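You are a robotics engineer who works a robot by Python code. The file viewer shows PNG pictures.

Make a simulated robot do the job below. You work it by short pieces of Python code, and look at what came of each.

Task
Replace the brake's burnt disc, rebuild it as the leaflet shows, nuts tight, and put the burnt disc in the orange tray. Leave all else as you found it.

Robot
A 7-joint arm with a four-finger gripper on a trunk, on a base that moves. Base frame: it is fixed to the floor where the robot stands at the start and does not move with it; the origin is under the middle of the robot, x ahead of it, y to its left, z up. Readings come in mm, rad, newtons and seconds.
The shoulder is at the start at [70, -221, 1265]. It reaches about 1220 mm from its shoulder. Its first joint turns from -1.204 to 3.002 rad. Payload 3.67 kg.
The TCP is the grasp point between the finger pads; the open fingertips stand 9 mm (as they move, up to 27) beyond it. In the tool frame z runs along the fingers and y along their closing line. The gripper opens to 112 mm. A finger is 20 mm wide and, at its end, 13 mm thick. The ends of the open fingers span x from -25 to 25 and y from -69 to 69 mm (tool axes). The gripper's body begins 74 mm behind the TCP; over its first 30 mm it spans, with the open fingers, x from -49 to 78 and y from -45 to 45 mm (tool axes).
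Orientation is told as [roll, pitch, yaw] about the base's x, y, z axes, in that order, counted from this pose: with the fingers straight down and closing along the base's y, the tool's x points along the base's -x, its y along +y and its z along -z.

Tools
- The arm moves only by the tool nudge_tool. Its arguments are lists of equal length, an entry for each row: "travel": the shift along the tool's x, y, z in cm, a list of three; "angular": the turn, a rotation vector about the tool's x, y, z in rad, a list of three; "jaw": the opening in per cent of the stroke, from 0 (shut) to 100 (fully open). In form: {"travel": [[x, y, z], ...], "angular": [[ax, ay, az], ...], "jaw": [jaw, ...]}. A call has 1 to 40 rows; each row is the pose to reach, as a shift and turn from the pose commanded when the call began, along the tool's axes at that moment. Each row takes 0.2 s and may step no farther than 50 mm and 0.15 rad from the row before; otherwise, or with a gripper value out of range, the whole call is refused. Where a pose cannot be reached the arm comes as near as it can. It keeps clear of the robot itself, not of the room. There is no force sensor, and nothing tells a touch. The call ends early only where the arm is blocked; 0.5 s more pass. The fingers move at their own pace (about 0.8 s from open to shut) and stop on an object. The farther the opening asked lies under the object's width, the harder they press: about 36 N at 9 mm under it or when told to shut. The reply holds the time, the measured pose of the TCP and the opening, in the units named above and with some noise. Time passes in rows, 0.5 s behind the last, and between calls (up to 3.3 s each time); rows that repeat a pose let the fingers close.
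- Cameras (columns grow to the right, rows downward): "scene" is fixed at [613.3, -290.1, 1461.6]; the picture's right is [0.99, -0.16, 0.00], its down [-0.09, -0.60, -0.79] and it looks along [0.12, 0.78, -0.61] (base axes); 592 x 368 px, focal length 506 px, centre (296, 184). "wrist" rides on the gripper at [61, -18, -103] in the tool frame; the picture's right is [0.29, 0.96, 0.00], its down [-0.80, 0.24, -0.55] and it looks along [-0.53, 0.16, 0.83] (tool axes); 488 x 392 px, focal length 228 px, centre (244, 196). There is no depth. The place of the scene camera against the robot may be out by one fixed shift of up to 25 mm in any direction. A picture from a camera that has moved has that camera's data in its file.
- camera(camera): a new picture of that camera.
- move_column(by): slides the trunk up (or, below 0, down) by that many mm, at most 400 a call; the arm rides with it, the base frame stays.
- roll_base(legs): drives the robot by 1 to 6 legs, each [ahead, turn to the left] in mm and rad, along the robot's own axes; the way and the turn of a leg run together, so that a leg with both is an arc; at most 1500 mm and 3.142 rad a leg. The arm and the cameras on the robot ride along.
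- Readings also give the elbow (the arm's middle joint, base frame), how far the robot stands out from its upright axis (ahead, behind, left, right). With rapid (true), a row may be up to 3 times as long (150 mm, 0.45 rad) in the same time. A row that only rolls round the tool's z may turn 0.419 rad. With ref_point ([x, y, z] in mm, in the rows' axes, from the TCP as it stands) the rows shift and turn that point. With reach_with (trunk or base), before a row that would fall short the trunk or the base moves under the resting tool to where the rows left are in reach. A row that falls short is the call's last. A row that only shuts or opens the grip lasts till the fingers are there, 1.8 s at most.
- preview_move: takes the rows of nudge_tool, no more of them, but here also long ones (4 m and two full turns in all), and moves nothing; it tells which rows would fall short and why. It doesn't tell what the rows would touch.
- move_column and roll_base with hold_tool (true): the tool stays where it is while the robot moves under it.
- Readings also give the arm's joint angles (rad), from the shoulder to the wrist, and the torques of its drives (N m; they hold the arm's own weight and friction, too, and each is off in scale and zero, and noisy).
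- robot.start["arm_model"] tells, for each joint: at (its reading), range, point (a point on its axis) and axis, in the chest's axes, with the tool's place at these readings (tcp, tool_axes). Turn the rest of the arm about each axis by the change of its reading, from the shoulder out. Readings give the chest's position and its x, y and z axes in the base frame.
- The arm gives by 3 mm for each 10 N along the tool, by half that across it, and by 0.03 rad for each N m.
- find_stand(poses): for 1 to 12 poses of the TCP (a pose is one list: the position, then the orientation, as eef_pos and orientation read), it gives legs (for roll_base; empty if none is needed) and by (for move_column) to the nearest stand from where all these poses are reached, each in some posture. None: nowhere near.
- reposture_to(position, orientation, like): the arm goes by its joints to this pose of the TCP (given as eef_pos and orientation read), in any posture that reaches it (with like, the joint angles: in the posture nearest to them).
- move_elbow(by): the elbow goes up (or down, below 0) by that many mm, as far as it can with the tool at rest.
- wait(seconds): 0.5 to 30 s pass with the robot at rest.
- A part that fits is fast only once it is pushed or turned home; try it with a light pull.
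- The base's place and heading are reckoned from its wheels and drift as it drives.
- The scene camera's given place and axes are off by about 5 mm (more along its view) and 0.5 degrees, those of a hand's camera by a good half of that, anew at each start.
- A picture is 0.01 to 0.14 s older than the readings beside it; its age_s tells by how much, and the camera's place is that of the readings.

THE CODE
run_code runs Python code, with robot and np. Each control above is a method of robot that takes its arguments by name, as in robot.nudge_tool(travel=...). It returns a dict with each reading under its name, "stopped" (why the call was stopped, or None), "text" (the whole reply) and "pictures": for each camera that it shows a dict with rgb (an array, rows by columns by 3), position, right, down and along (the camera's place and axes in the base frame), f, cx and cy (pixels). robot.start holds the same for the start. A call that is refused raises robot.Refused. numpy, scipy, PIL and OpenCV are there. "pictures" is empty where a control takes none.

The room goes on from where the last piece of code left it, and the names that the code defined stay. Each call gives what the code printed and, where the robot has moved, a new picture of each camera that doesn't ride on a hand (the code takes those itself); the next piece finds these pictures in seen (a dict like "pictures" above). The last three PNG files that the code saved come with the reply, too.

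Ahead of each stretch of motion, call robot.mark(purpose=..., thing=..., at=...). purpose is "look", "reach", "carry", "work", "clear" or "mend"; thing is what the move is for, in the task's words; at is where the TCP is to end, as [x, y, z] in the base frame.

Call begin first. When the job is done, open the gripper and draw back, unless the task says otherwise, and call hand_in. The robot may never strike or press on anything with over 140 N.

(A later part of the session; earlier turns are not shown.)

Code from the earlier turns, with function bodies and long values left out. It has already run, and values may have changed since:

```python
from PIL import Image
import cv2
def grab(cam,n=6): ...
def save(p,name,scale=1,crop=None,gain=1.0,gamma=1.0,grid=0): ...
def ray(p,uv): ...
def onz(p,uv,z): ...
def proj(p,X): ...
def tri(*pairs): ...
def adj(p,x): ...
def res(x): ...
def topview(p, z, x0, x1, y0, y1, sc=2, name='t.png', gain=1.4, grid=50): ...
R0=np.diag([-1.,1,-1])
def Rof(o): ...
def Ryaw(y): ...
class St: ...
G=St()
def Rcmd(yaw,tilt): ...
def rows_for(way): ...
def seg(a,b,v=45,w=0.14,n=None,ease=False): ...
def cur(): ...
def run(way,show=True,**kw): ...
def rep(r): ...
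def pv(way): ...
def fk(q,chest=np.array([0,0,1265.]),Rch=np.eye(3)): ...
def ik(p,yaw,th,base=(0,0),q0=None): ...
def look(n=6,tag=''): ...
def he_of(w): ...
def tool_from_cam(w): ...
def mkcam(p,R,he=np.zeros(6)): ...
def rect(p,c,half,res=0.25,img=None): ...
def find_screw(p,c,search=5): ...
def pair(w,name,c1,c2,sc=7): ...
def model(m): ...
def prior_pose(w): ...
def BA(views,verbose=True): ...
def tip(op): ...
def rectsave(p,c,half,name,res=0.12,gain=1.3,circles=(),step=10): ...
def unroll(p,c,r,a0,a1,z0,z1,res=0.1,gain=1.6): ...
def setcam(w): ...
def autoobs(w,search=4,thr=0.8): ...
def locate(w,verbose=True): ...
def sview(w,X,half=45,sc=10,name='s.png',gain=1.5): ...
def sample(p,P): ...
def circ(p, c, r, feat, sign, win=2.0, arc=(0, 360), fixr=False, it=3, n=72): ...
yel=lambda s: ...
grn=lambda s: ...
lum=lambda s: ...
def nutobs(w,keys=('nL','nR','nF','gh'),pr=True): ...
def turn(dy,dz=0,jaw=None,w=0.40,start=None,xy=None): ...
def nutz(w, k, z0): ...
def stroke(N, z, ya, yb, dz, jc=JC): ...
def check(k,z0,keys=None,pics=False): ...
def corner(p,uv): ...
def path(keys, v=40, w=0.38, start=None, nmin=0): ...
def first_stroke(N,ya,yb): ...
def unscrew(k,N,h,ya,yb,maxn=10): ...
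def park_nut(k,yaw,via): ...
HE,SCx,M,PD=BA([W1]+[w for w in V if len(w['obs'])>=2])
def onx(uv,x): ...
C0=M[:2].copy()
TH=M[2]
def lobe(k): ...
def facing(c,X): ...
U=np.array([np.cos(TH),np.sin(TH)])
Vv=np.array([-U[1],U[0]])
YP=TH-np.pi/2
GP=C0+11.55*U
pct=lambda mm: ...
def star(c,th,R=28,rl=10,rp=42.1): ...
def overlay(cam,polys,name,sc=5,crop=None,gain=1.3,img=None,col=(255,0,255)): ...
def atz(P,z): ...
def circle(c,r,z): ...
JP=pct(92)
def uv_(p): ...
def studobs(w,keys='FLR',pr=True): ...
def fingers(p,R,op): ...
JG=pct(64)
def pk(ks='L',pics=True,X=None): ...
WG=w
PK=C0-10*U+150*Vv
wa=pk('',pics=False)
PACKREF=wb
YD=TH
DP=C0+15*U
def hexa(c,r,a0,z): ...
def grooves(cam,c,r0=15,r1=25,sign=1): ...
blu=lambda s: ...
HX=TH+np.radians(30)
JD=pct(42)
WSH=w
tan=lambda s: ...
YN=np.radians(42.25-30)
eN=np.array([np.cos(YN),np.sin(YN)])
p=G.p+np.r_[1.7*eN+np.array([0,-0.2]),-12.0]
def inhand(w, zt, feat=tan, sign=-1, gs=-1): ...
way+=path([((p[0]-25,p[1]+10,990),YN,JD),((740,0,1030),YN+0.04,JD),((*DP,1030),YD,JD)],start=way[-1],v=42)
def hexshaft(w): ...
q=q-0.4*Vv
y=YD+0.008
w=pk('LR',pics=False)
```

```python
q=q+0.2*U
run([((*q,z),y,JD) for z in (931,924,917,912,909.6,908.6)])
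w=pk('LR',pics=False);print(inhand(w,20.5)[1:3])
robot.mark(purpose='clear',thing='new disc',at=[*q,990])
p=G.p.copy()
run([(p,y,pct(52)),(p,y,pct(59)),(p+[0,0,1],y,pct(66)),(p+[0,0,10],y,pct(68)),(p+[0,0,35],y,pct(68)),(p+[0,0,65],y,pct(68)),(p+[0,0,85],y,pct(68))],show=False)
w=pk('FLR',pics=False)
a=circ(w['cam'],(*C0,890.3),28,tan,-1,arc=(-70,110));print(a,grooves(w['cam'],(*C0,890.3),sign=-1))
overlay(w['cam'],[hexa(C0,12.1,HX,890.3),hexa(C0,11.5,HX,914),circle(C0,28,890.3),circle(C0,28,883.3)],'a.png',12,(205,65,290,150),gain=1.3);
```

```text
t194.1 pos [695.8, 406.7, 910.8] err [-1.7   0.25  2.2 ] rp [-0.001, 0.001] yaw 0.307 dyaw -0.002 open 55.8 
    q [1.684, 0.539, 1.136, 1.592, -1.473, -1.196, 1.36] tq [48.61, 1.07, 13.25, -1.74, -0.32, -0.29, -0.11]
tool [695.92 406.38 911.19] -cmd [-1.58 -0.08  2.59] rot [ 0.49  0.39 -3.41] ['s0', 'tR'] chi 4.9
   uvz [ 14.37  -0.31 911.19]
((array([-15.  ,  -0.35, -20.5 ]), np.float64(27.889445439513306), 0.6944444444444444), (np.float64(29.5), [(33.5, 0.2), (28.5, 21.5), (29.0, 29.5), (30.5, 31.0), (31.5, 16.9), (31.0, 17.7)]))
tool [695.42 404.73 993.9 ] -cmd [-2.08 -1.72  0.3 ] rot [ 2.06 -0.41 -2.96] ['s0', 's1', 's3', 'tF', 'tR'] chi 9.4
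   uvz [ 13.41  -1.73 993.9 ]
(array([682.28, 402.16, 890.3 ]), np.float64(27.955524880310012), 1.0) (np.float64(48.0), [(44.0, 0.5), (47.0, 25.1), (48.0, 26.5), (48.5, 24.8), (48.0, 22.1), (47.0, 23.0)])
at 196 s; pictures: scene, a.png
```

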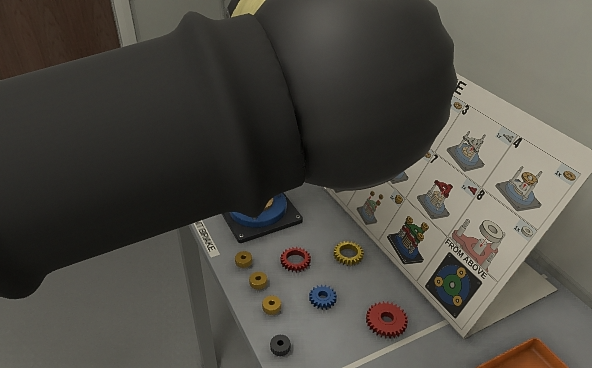

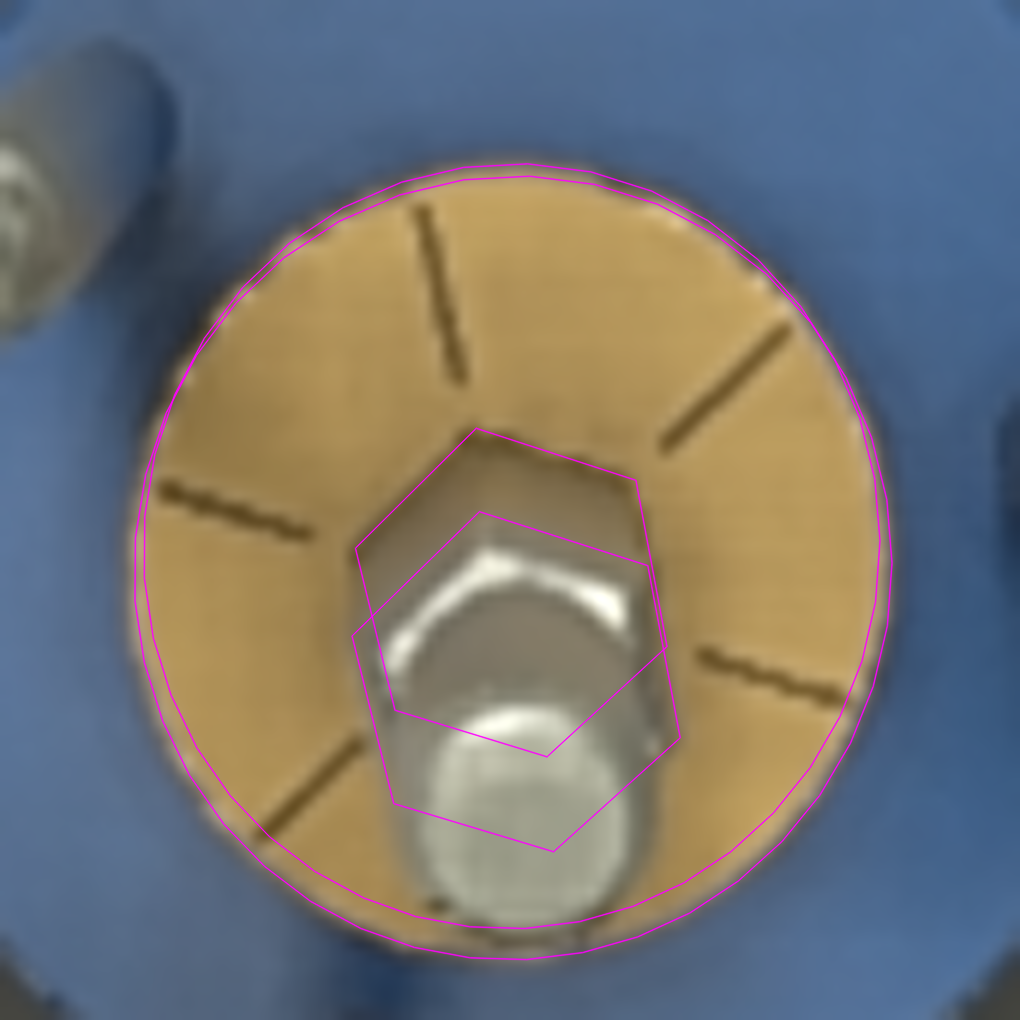

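```python
robot.mark(purpose='reach',thing='pack of plates',at=[*PK,881.5])
r=robot.move_elbow(by=170);G.last=r;print(r['elbow'])
run(path([((*(DP*.6+PK*.4),1000),-0.45,pct(82)),((*PK,965),YP+0.03,JP),((*PK,940),YP,JP)],w=0.135))
w=pk('',X=(*PK,890));print(G.last['elbow'])
PC=PACKREF['tool'][0][:2]-11.47*U
a=circ(w['cam'],(*PC,912.3),8.4,grn,1);print(a,PC)
overlay(w['cam'],[atz(star(PC,TH,rl=9.6),z) for z in (912.3,895.3,865.3)],'a.png',6,(150,50,320,220),gain=1.6);
```

```text
[616.5, 38.5, 1515.8]
t201.8 pos [628.3, 543.2, 940.0] err [0.   0.39 0.  ] rp [-0.003, 0.001] yaw -1.271 dyaw -0.005 open 91.6 
    q [2.1, -0.157, 0.354, 1.4, -0.34, -0.74, 2.498] tq [52.91, 8.92, 1.68, -10.41, -0.18, -0.08, -0.1]
tool [627.35 542.82 940.92] -cmd [-0.95  0.01  0.92] rot [-0.51  2.94 -4.56] ['s0', 's3'] chi 2.1
   uvz [-10.9  150.29 940.92]
[495.3, 217.5, 1494.4]
(array([616.59, 538.83, 912.3 ]), np.float64(8.569948013867794), 0.9861111111111112) [616.9  538.92]
at 202 s; pictures: scene, w.png, s.png, a.png
```

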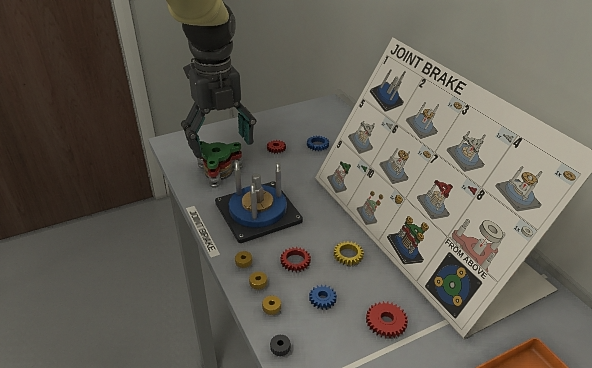

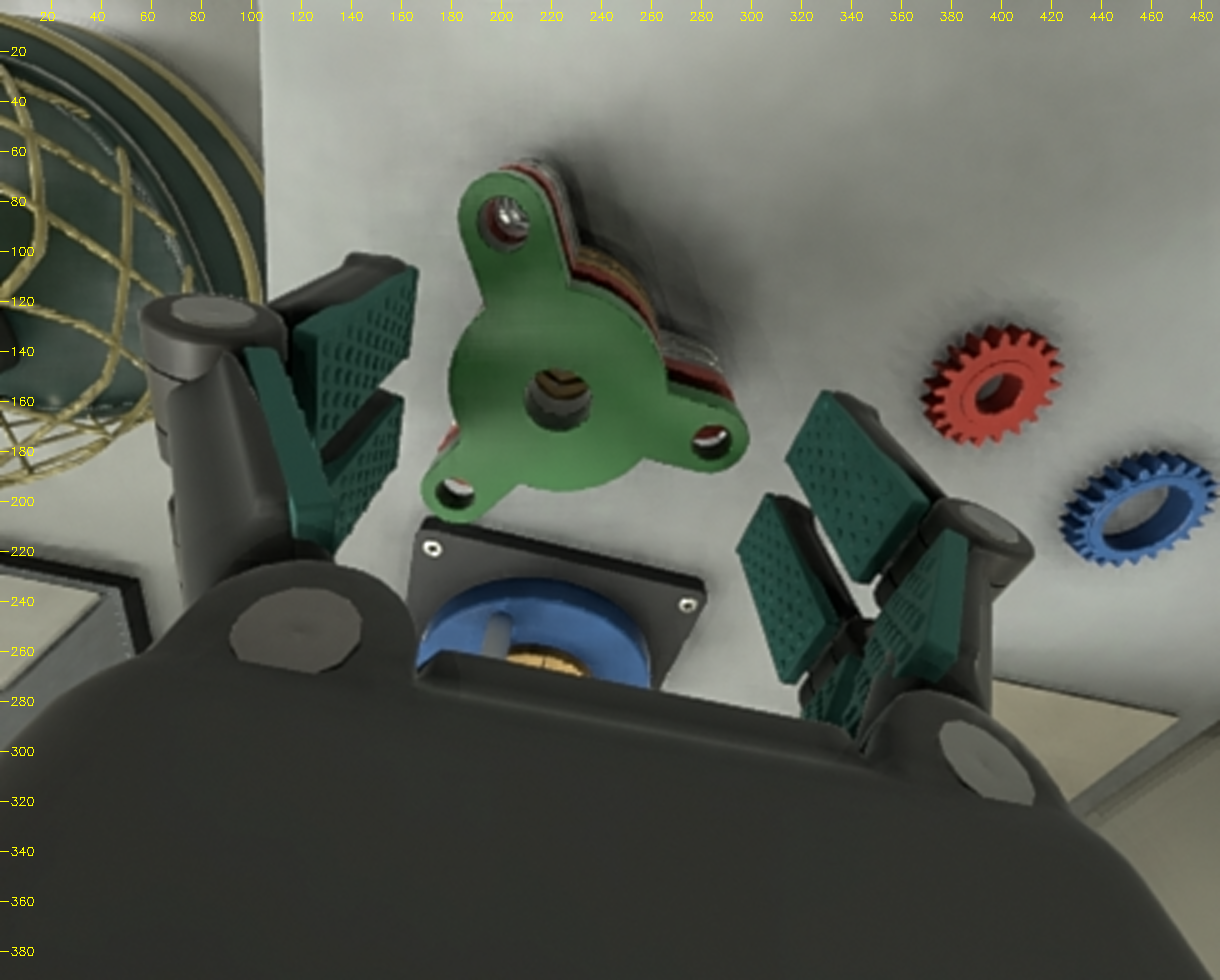

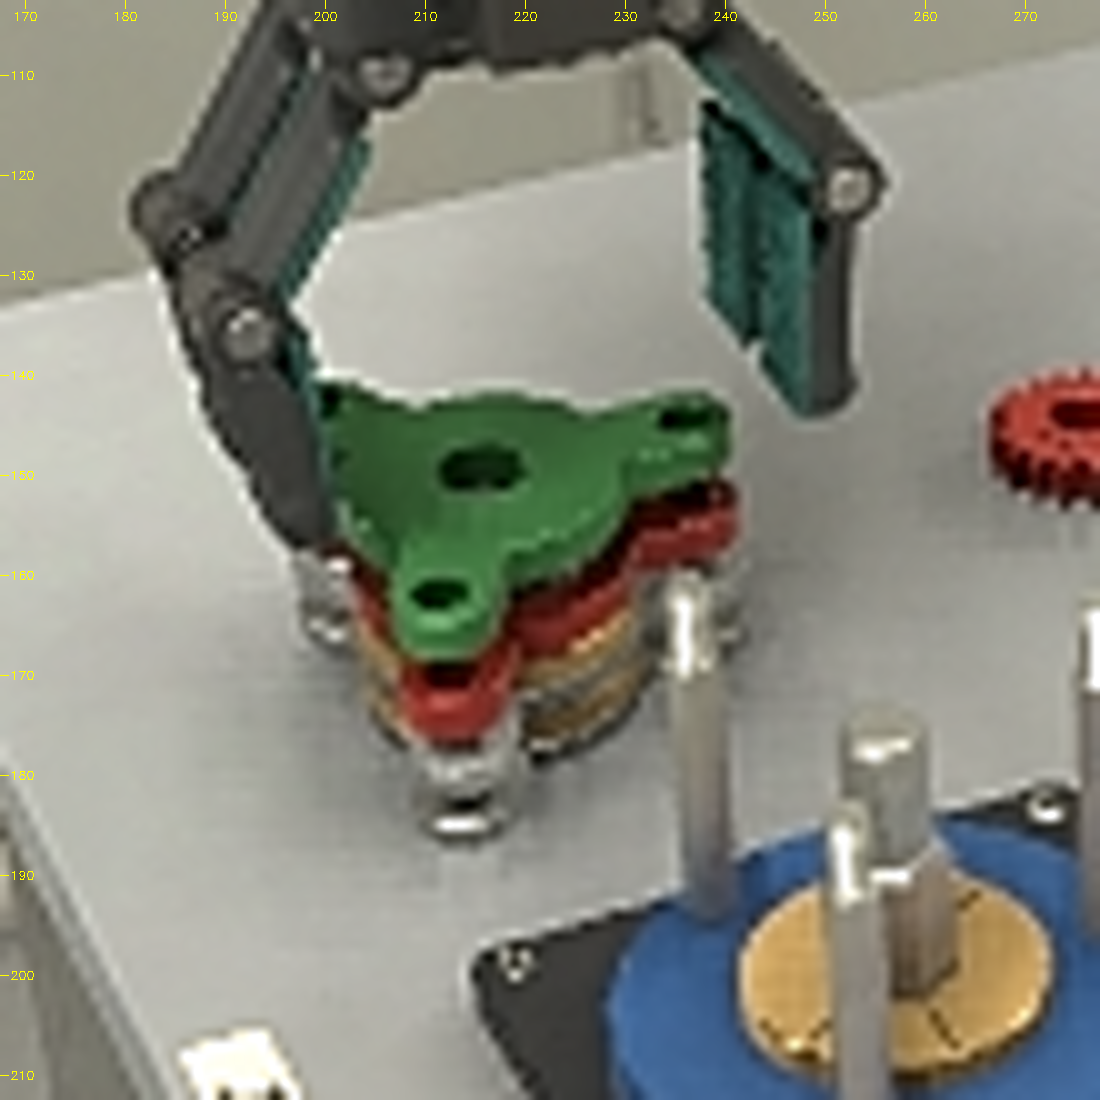

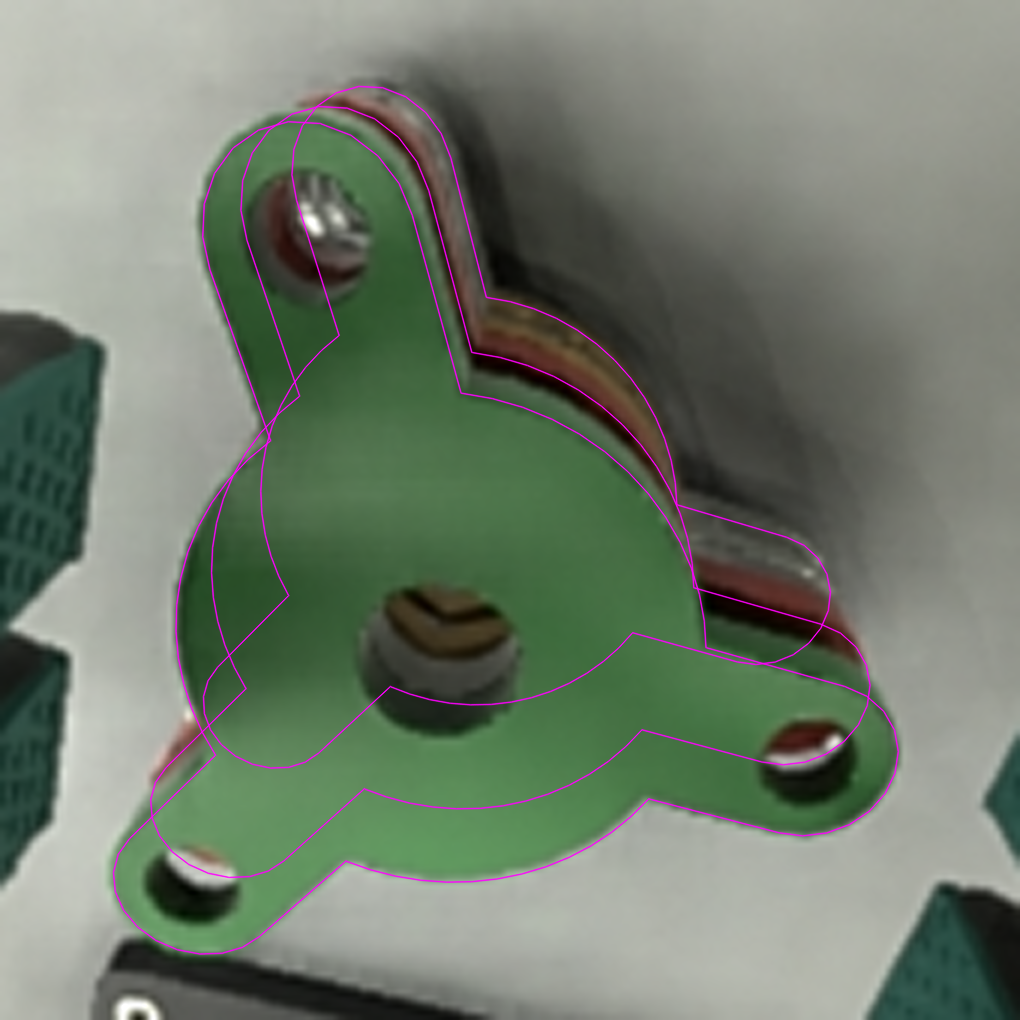

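```python
def packpose(w,dz=30.5):
    # green cap's holes in a tool-fixed frame laid like the brake (u,v); returns offsets against nominal
    c=mkcam(np.zeros(3),Ryaw(-np.pi/2),HE);c['rgb']=w['rgb'];out=[]
    for X,r in (((-11.47,0),8.4),((-11.47-21.1,36.5),5.4),((-11.47+42.2,0),5.4)):
        best=None
        for feat,sg in ((grn,1),(lum,1),(lambda s:s[...,1],1)):
            a=circ(c,(*X,dz),r,feat,sg,win=1.8)
            if a is not None and (best is None or a[2]>best[2]): best=a
        out.append((np.round(best[0][:2]-X,2).tolist(),round(float(best[1]),2),round(best[2],2)) if best else None)
    return out
def shift(wa,wb,boxes=((140,75,205,140),(185,195,240,240),(285,215,322,255))):
    o=[]
    for b in boxes:
        f=lambda w:cv2.GaussianBlur(np.log(w['rgb'][...,1]+10).astype(np.float32),(0,0),0.8)
        hp=lambda g:g-cv2.GaussianBlur(g,(0,0),4)
        A=hp(f(wa));B=hp(f(wb));T=A[b[1]:b[3],b[0]:b[2]];m=cv2.matchTemplate(B[b[1]-12:b[3]+12,b[0]-12:b[2]+12],T,cv2.TM_CCOEFF_NORMED)
        i,j=np.unravel_index(m.argmax(),m.shape);i=min(max(i,1),23);j=min(max(j,1),23)
        di=.5*(m[i-1,j]-m[i+1,j])/(m[i-1,j]-2*m[i,j]+m[i+1,j]);dj=.5*(m[i,j-1]-m[i,j+1])/(m[i,j-1]-2*m[i,j]+m[i,j+1])
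        o.append((round(float(j+dj-12),2),round(float(i+di-12),2),round(float(m.max()),2)))
    return o
run(path([((*PK,905),YP+0.004,JP),((*PK,881.3),YP+0.004,JP)],v=18))
w=pk('',pics=False)
for x in (WG,wa,PACKREF,w): print(packpose(x))
print(shift(PACKREF,w))
a=save(PACKREF,'a.png',4,(130,60,350,280),gain=1.7);b=save(w,'a.png',4,(130,60,350,280),gain=1.7);Image.fromarray(np.hstack([a,b])).save('a.png')
```

```text
t203.3 pos [628.2, 544.5, 881.2] err [-0.1   1.69 -0.1 ] rp [0.004, -0.004] yaw -1.267 dyaw 0.002 open 91.6 
    q [2.014, -0.176, 0.33, 1.365, -0.367, -0.689, 2.506] tq [53.43, 7.39, 0.15, -9.78, -0.28, -0.01, -0.03]
tool [628.23 544.3  881.92] -cmd [-0.07  1.49  0.62] rot [-3.63 -5.13  1.31] [] chi 0.0
   uvz [ -9.62 151.45 881.92]
[([-0.2, -0.43], 8.74, 0.85), ([-0.24, -0.21], 5.47, 0.71), ([-0.11, -0.29], 5.73, 0.69)]
[([-0.33, -0.34], 8.67, 0.79), ([-0.08, 0.06], 5.26, 1.0), ([-0.31, -0.3], 5.4, 0.86)]
[([-0.38, -0.5], 8.79, 0.96), ([-0.29, 0.02], 5.27, 0.99), ([-0.24, -0.47], 5.45, 0.75)]
[([-0.76, -2.47], 8.79, 0.88), ([-0.76, -2.09], 5.31, 0.99), ([-0.58, -2.62], 5.44, 0.89)]
[(-1.98, 5.51, 0.83), (-2.66, 3.16, 0.88), (-2.82, 3.02, 0.89)]
at 203 s; pictures: scene, a.png
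```

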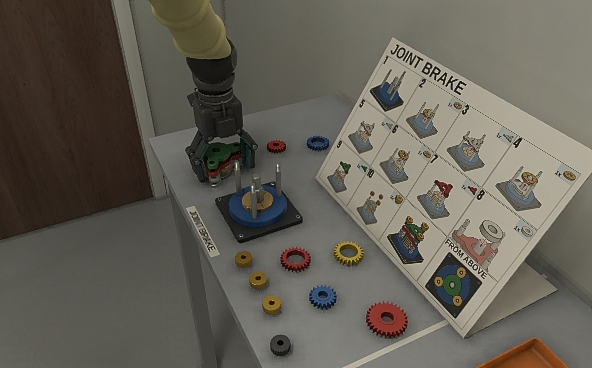

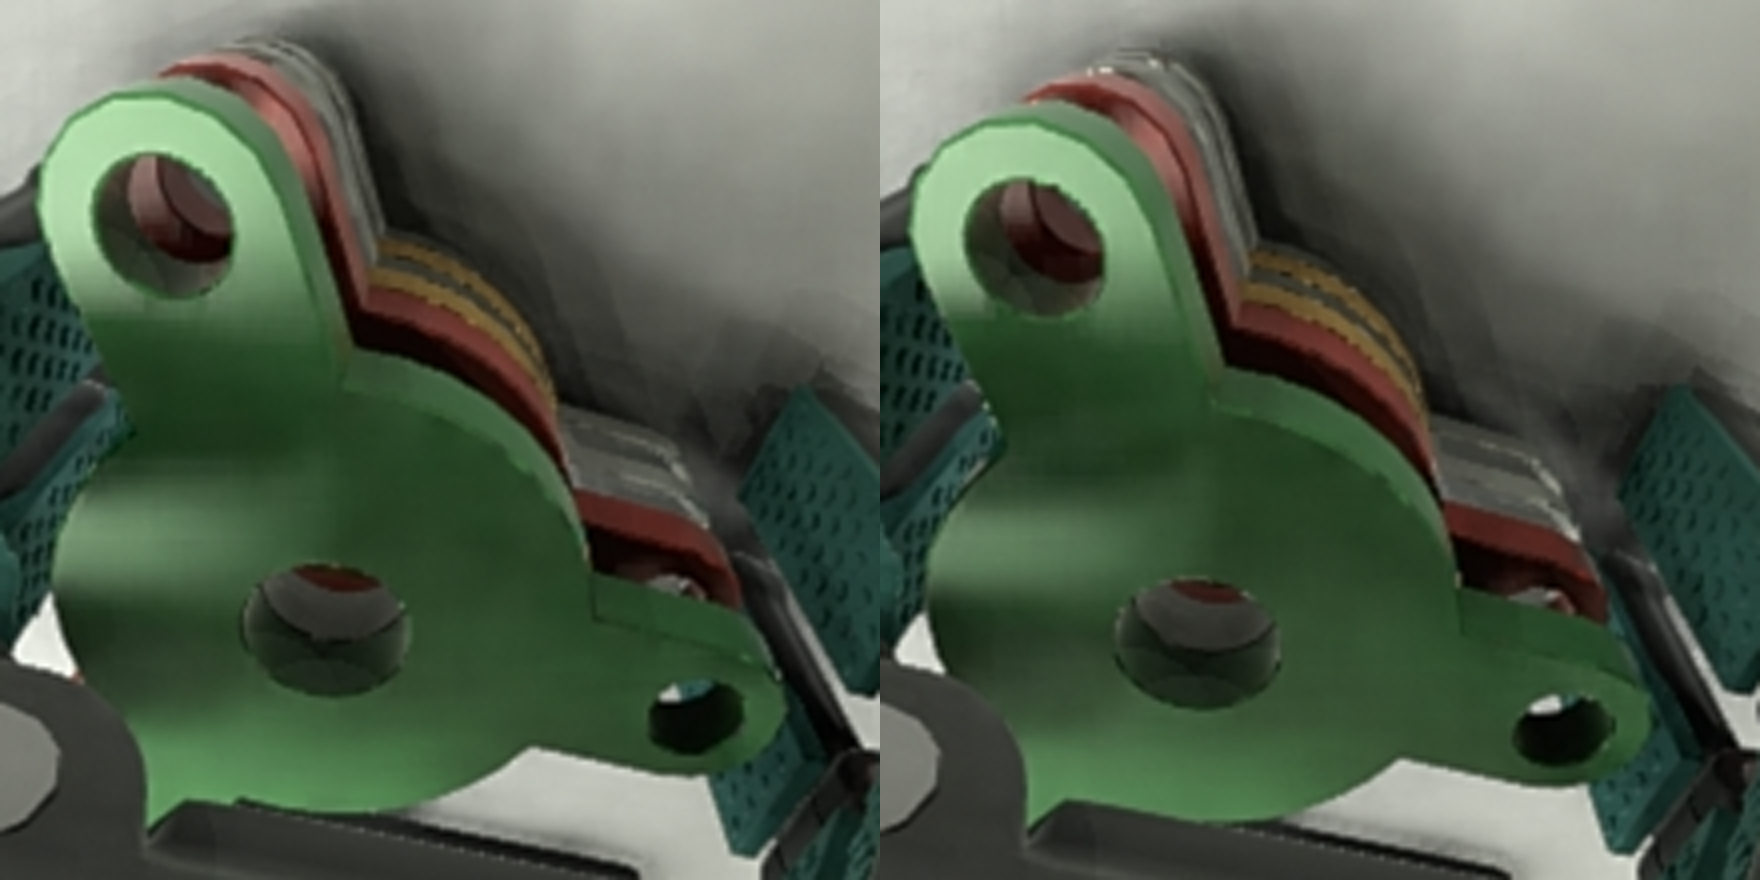

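```python
p=G.p+np.r_[-0.4*U-1.8*Vv,-0.2]
run([(p,YP+0.003,pct(87)),(p,YP+0.003,pct(83))])
w=pk('',pics=False);print(packpose(w),shift(PACKREF,w))
```

```text
t203.9 pos [627.5, 541.7, 881.6] err [-0.95  0.73  0.5 ] rp [0.002, -0.002] yaw -1.268 dyaw 0.001 open 82.7 
    q [2.016, -0.173, 0.33, 1.37, -0.367, -0.686, 2.506] tq [52.55, 7.69, 0.39, -8.63, -0.1, -0.09, -0.02]
tool [627.62 541.45 881.34] -cmd [-0.82  0.49  0.24] rot [-2.33 -2.78  2.36] [] chi 0.0
   uvz [-11.04 148.91 881.34]
[([-0.62, -0.83], 8.91, 0.92), ([-0.64, 0.1], 5.33, 1.0), ([-0.24, -0.86], 5.38, 0.83)] [(-1.11, -0.64, 0.88), (-1.09, 0.21, 0.94), (-0.32, 0.34, 0.87)]
at 204 s; pictures: scene
```

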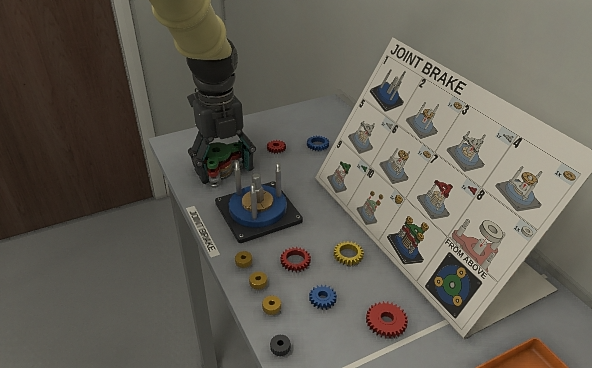

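```python
p=G.p+np.r_[-0.2*U,0.2];y=YP+0.002
run([(p,y,JG)],show=False)
robot.mark(purpose='carry',thing='pack of plates',at=[*GP,912.5])
run([(p+[0,0,3],y,JG),(p+[0,0,8],y,JG),(p+[0,0,14],y,JG)])
w=pk('',X=(*PK,890));print(packpose(w),shift(WG,w))
a=save(wa,'a.png',4,(130,60,350,280),gain=1.7);b=save(w,'a.png',4,(130,60,350,280),gain=1.7);Image.fromarray(np.hstack([a,b])).save('w.png')
```

```text
t205.5 pos [628.2, 541.6, 894.4] err [-0.05  0.69 -0.9 ] rp [0.003, -0.003] yaw -1.269 dyaw 0.003 open 77.6 
    q [2.04, -0.173, 0.333, 1.382, -0.358, -0.695, 2.501] tq [57.95, 9.79, 1.53, -11.81, -0.01, -0.13, -0.06]
tool [627.37 541.73 894.43] -cmd [-0.88  0.82 -0.87] rot [-2.49 -4.78  3.99] [] chi 0.0
   uvz [-11.2  149.24 894.43]
[([-0.22, 0.32], 8.55, 0.93), ([0.25, 0.41], 5.22, 1.0), ([-0.59, -0.09], 5.23, 0.96)] [(1.07, -1.21, 0.52), (1.47, -10.85, 0.29), (4.13, -6.65, 0.27)]
at 206 s; pictures: scene, s.png, a.png, w.png
```

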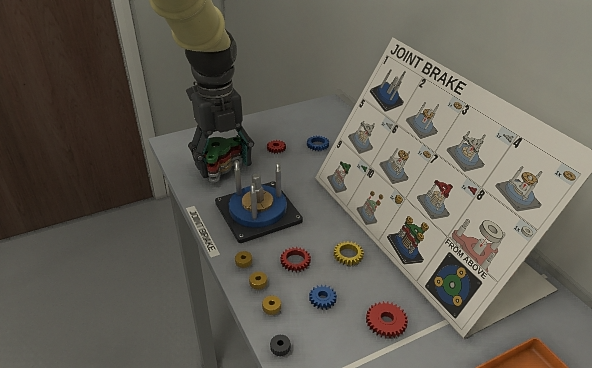

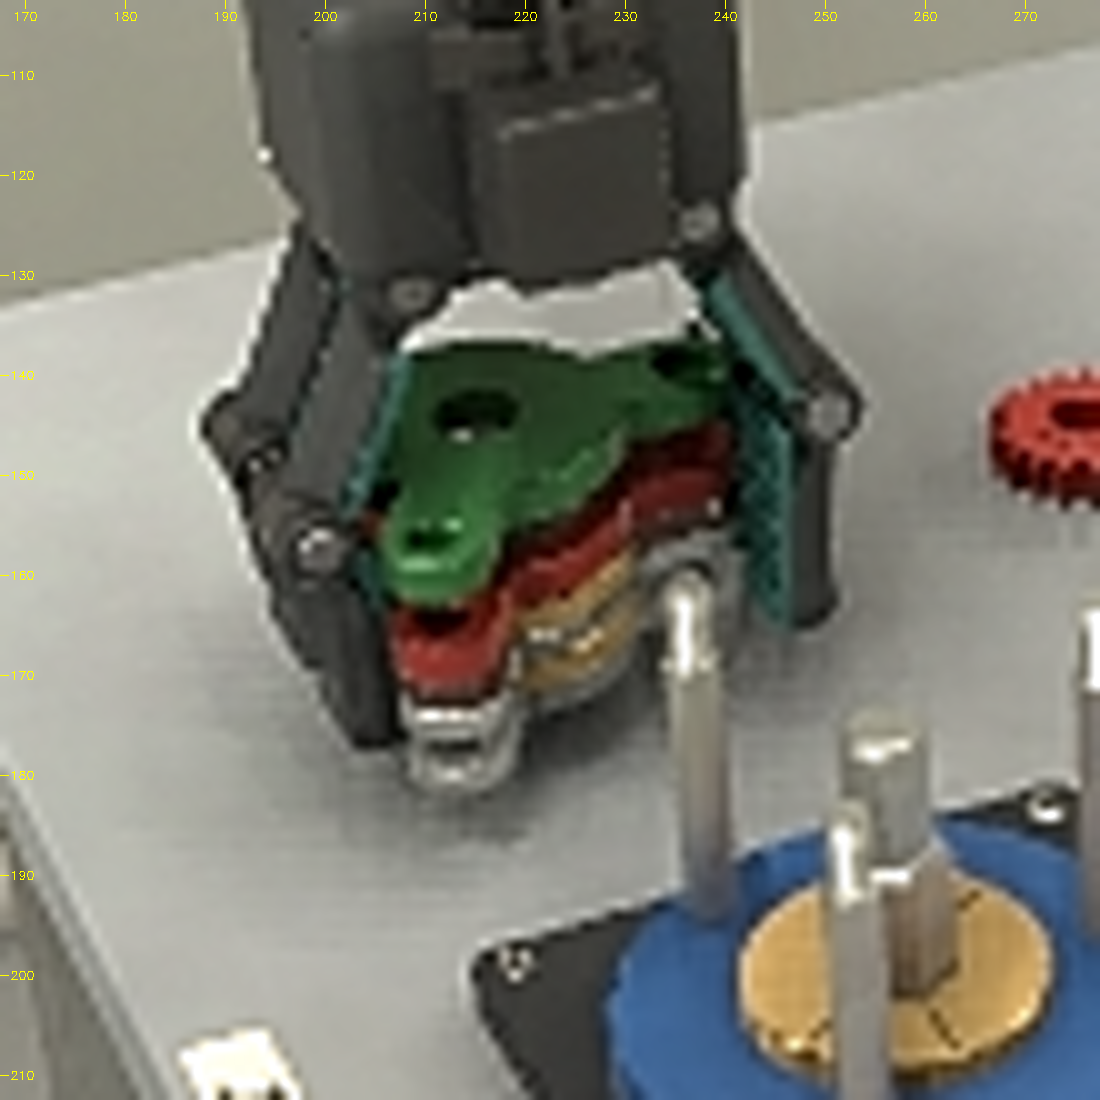

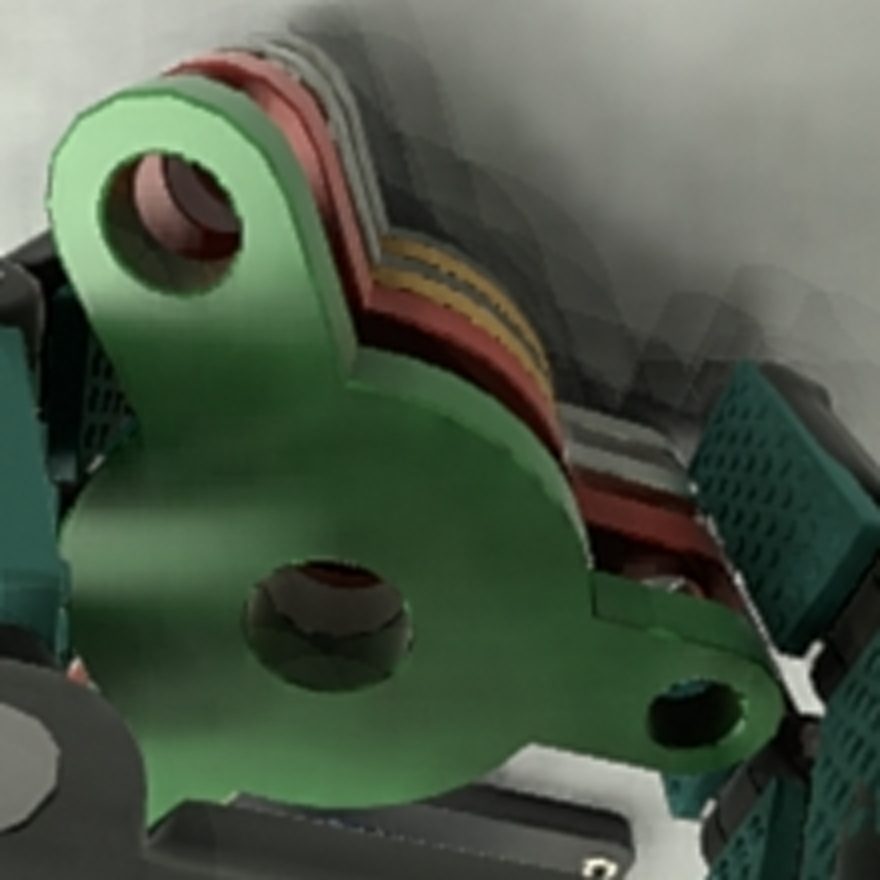

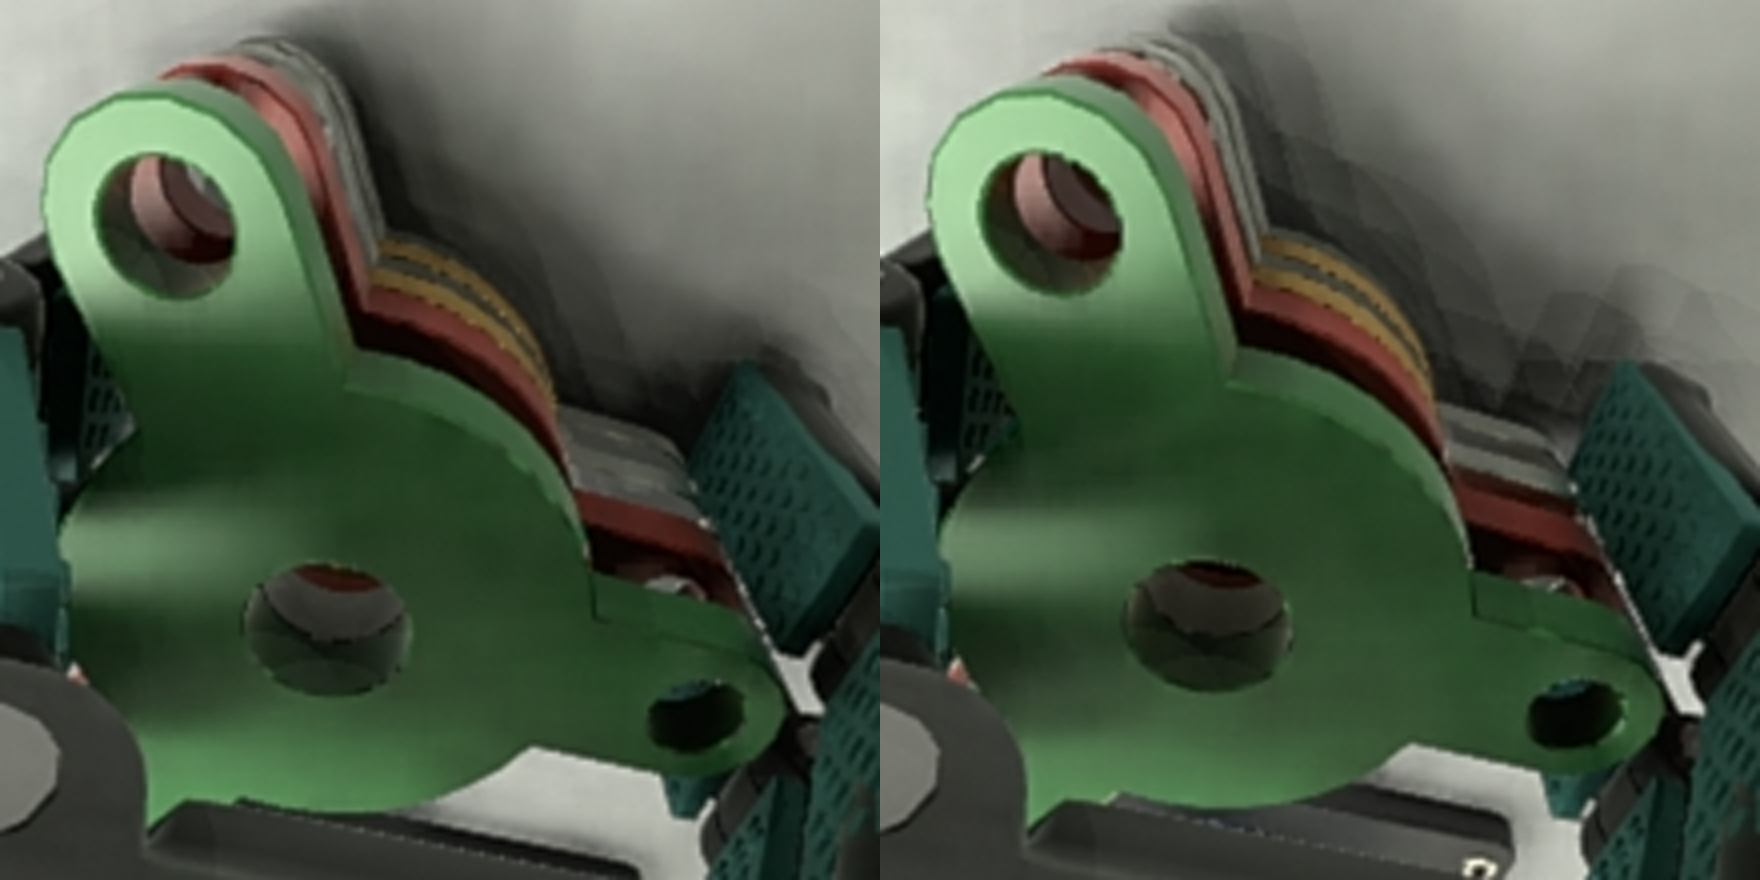

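```python
p=G.p.copy();q=C0+11.9*U-0.6*Vv
way=path([((*p[:2],950),y,JG),((*(p[:2]*.8+q*.2),995),y,JG),((*(p[:2]*.2+q*.8),1003),YP,JG),((*q,997),YP,JG),((*q,985),YP,JG)],v=20)
way+=[((*q,984),YP,JG)]
run(way)
w=pk('',X=(*C0,955));print(packpose(w))
```

```text
t209.0 pos [694.2, 404.5, 985.3] err [ 0.55 -0.87  1.3 ] rp [-0.002, 0.001] yaw -1.271 dyaw -0.003 open 77.6 
    q [2.239, 0.04, 0.281, 1.63, -0.394, -0.674, 2.388] tq [54.64, 4.43, 2.49, -10.91, -0.25, -0.07, -0.12]
tool [694.2  404.96 984.85] -cmd [ 0.55 -0.41  0.85] rot [ 1.03  2.27 -3.68] ['s0', 's3'] chi 0.6
   uvz [ 12.31  -1.15 984.85]
[([-0.47, 0.13], 8.66, 0.85), ([0.26, 0.44], 5.22, 1.0), ([-0.47, 0.02], 5.31, 0.82)]
at 209 s; pictures: scene, w.png, s.png
```

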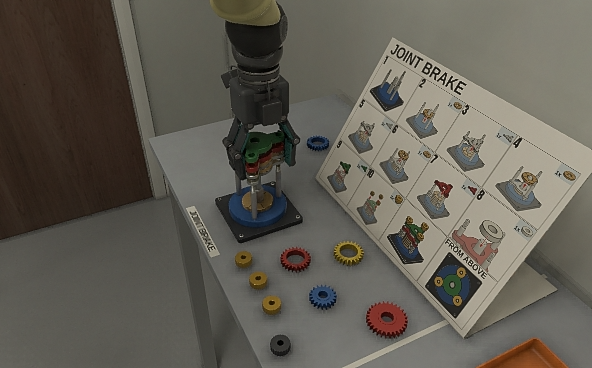

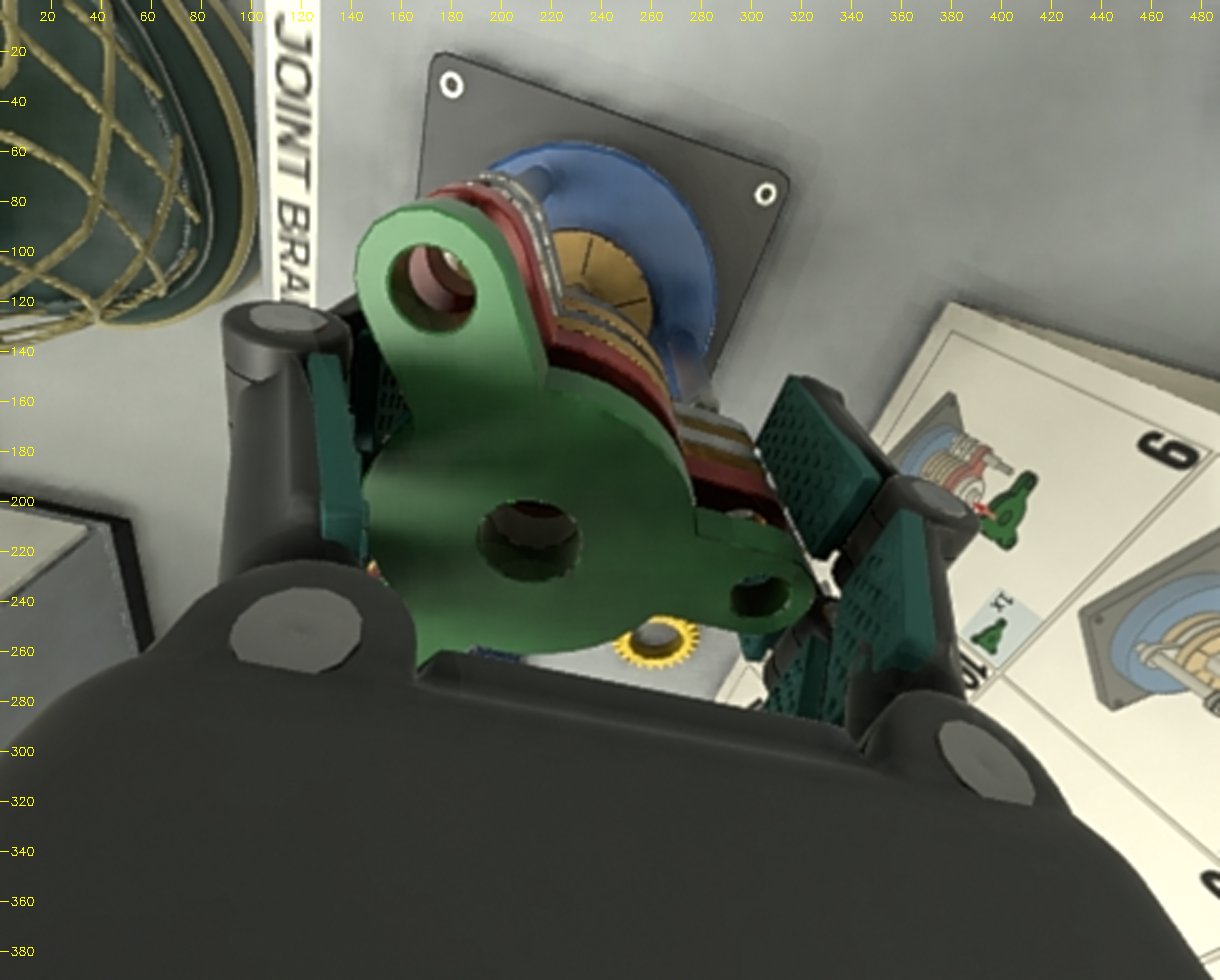

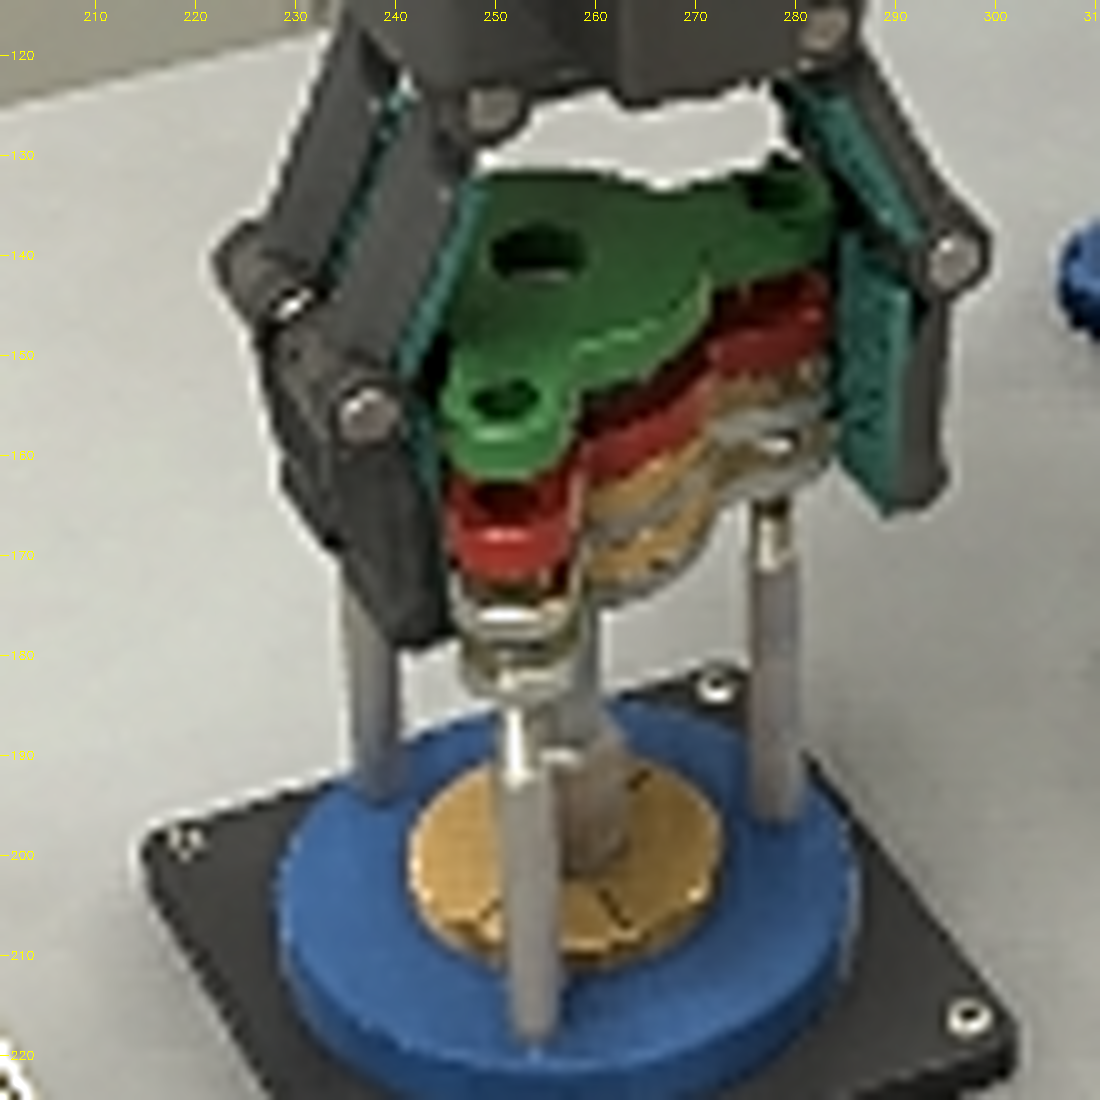

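```python
q=q-0.6*U+0.7*Vv;y=YP+0.007
run([((*q,z),y,JG) for z in (982,979,975,971,969)])
w=pk('',pics=False);print(packpose(w))
```

```text
t210.4 pos [692.3, 406.5, 969.4] err [-0.57  0.64  0.4 ] rp [0.0, 0.001] yaw -1.264 dyaw -0.002 open 77.6 
    q [2.22, 0.031, 0.274, 1.627, -0.394, -0.651, 2.382] tq [55.44, 4.61, 2.68, -10.67, -0.04, -0.18, 0.0]
tool [692.43 406.48 969.64] -cmd [-0.44  0.62  0.64] rot [ 2.07  1.   -1.33] ['s0', 's3'] chi 0.6
   uvz [ 11.07   0.82 969.64]
[([-0.59, 0.13], 8.62, 0.81), ([0.24, 0.44], 5.24, 1.0), ([-0.42, 0.07], 5.33, 0.89)]
at 211 s; pictures: scene
```

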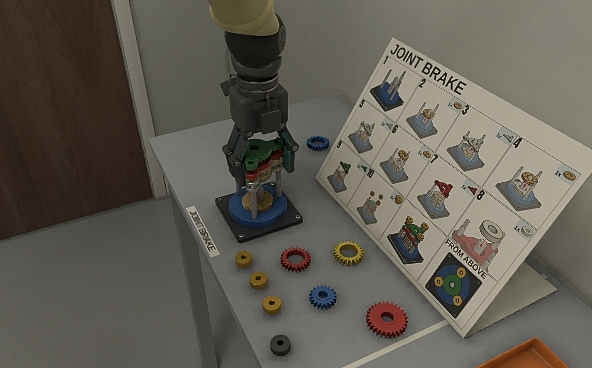

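```python
q=q+0.3*U-0.9*Vv
def down(z,step=4):
    z0=G.p[2];n=int(np.ceil((z0-z)/step));run([((*q,z0+(z-z0)*(i+1)/n),y,JG) for i in range(n)])
    w=pk('',pics=False);print(packpose(w));return w,w['tool'][0][2]-z
w,lag=down(958,3)
if lag<2.2: w,lag=down(939,5)
save(w,'w.png',2.5,gain=1.5);sview(w,(*C0,935),half=55,gain=1.8);
```

```text
t211.7 pos [692.7, 406.4, 957.5] err [-0.72  1.31 -0.5 ] rp [0.0, 0.0] yaw -1.264 dyaw -0.002 open 77.6 
    q [2.204, 0.026, 0.269, 1.625, -0.394, -0.637, 2.381] tq [54.08, 3.08, 2.46, -10.17, -0.01, -0.28, 0.02]
tool [692.88 406.01 958.31] -cmd [-0.55  0.92  0.31] rot [ 0.45 -0.28 -0.82] ['s0', 's3'] chi 1.5
   uvz [ 11.35   0.24 958.31]
[([-0.59, 0.13], 8.67, 0.83), ([0.25, 0.48], 5.26, 1.0), ([-0.39, -0.1], 5.36, 0.85)]
t213.0 pos [694.8, 406.2, 939.1] err [1.38 1.11 0.1 ] rp [0.0, 0.0] yaw -1.264 dyaw 0.000 open 77.6 
    q [2.178, 0.024, 0.267, 1.618, -0.408, -0.618, 2.391] tq [55.15, 3.82, 3.68, -9.47, 0.19, -0.4, -0.04]
tool [693.02 406.12 939.27] -cmd [-0.4   1.03  0.27] rot [0.66 0.35 0.91] ['s0', 's3'] chi 3.2
   uvz [ 11.52   0.3  939.27]
[([-0.61, 0.11], 8.7, 0.69), ([0.31, 0.52], 5.29, 1.0), ([-0.48, 0.09], 5.25, 0.76)]
at 213 s; pictures: scene, w.png, s.png
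```

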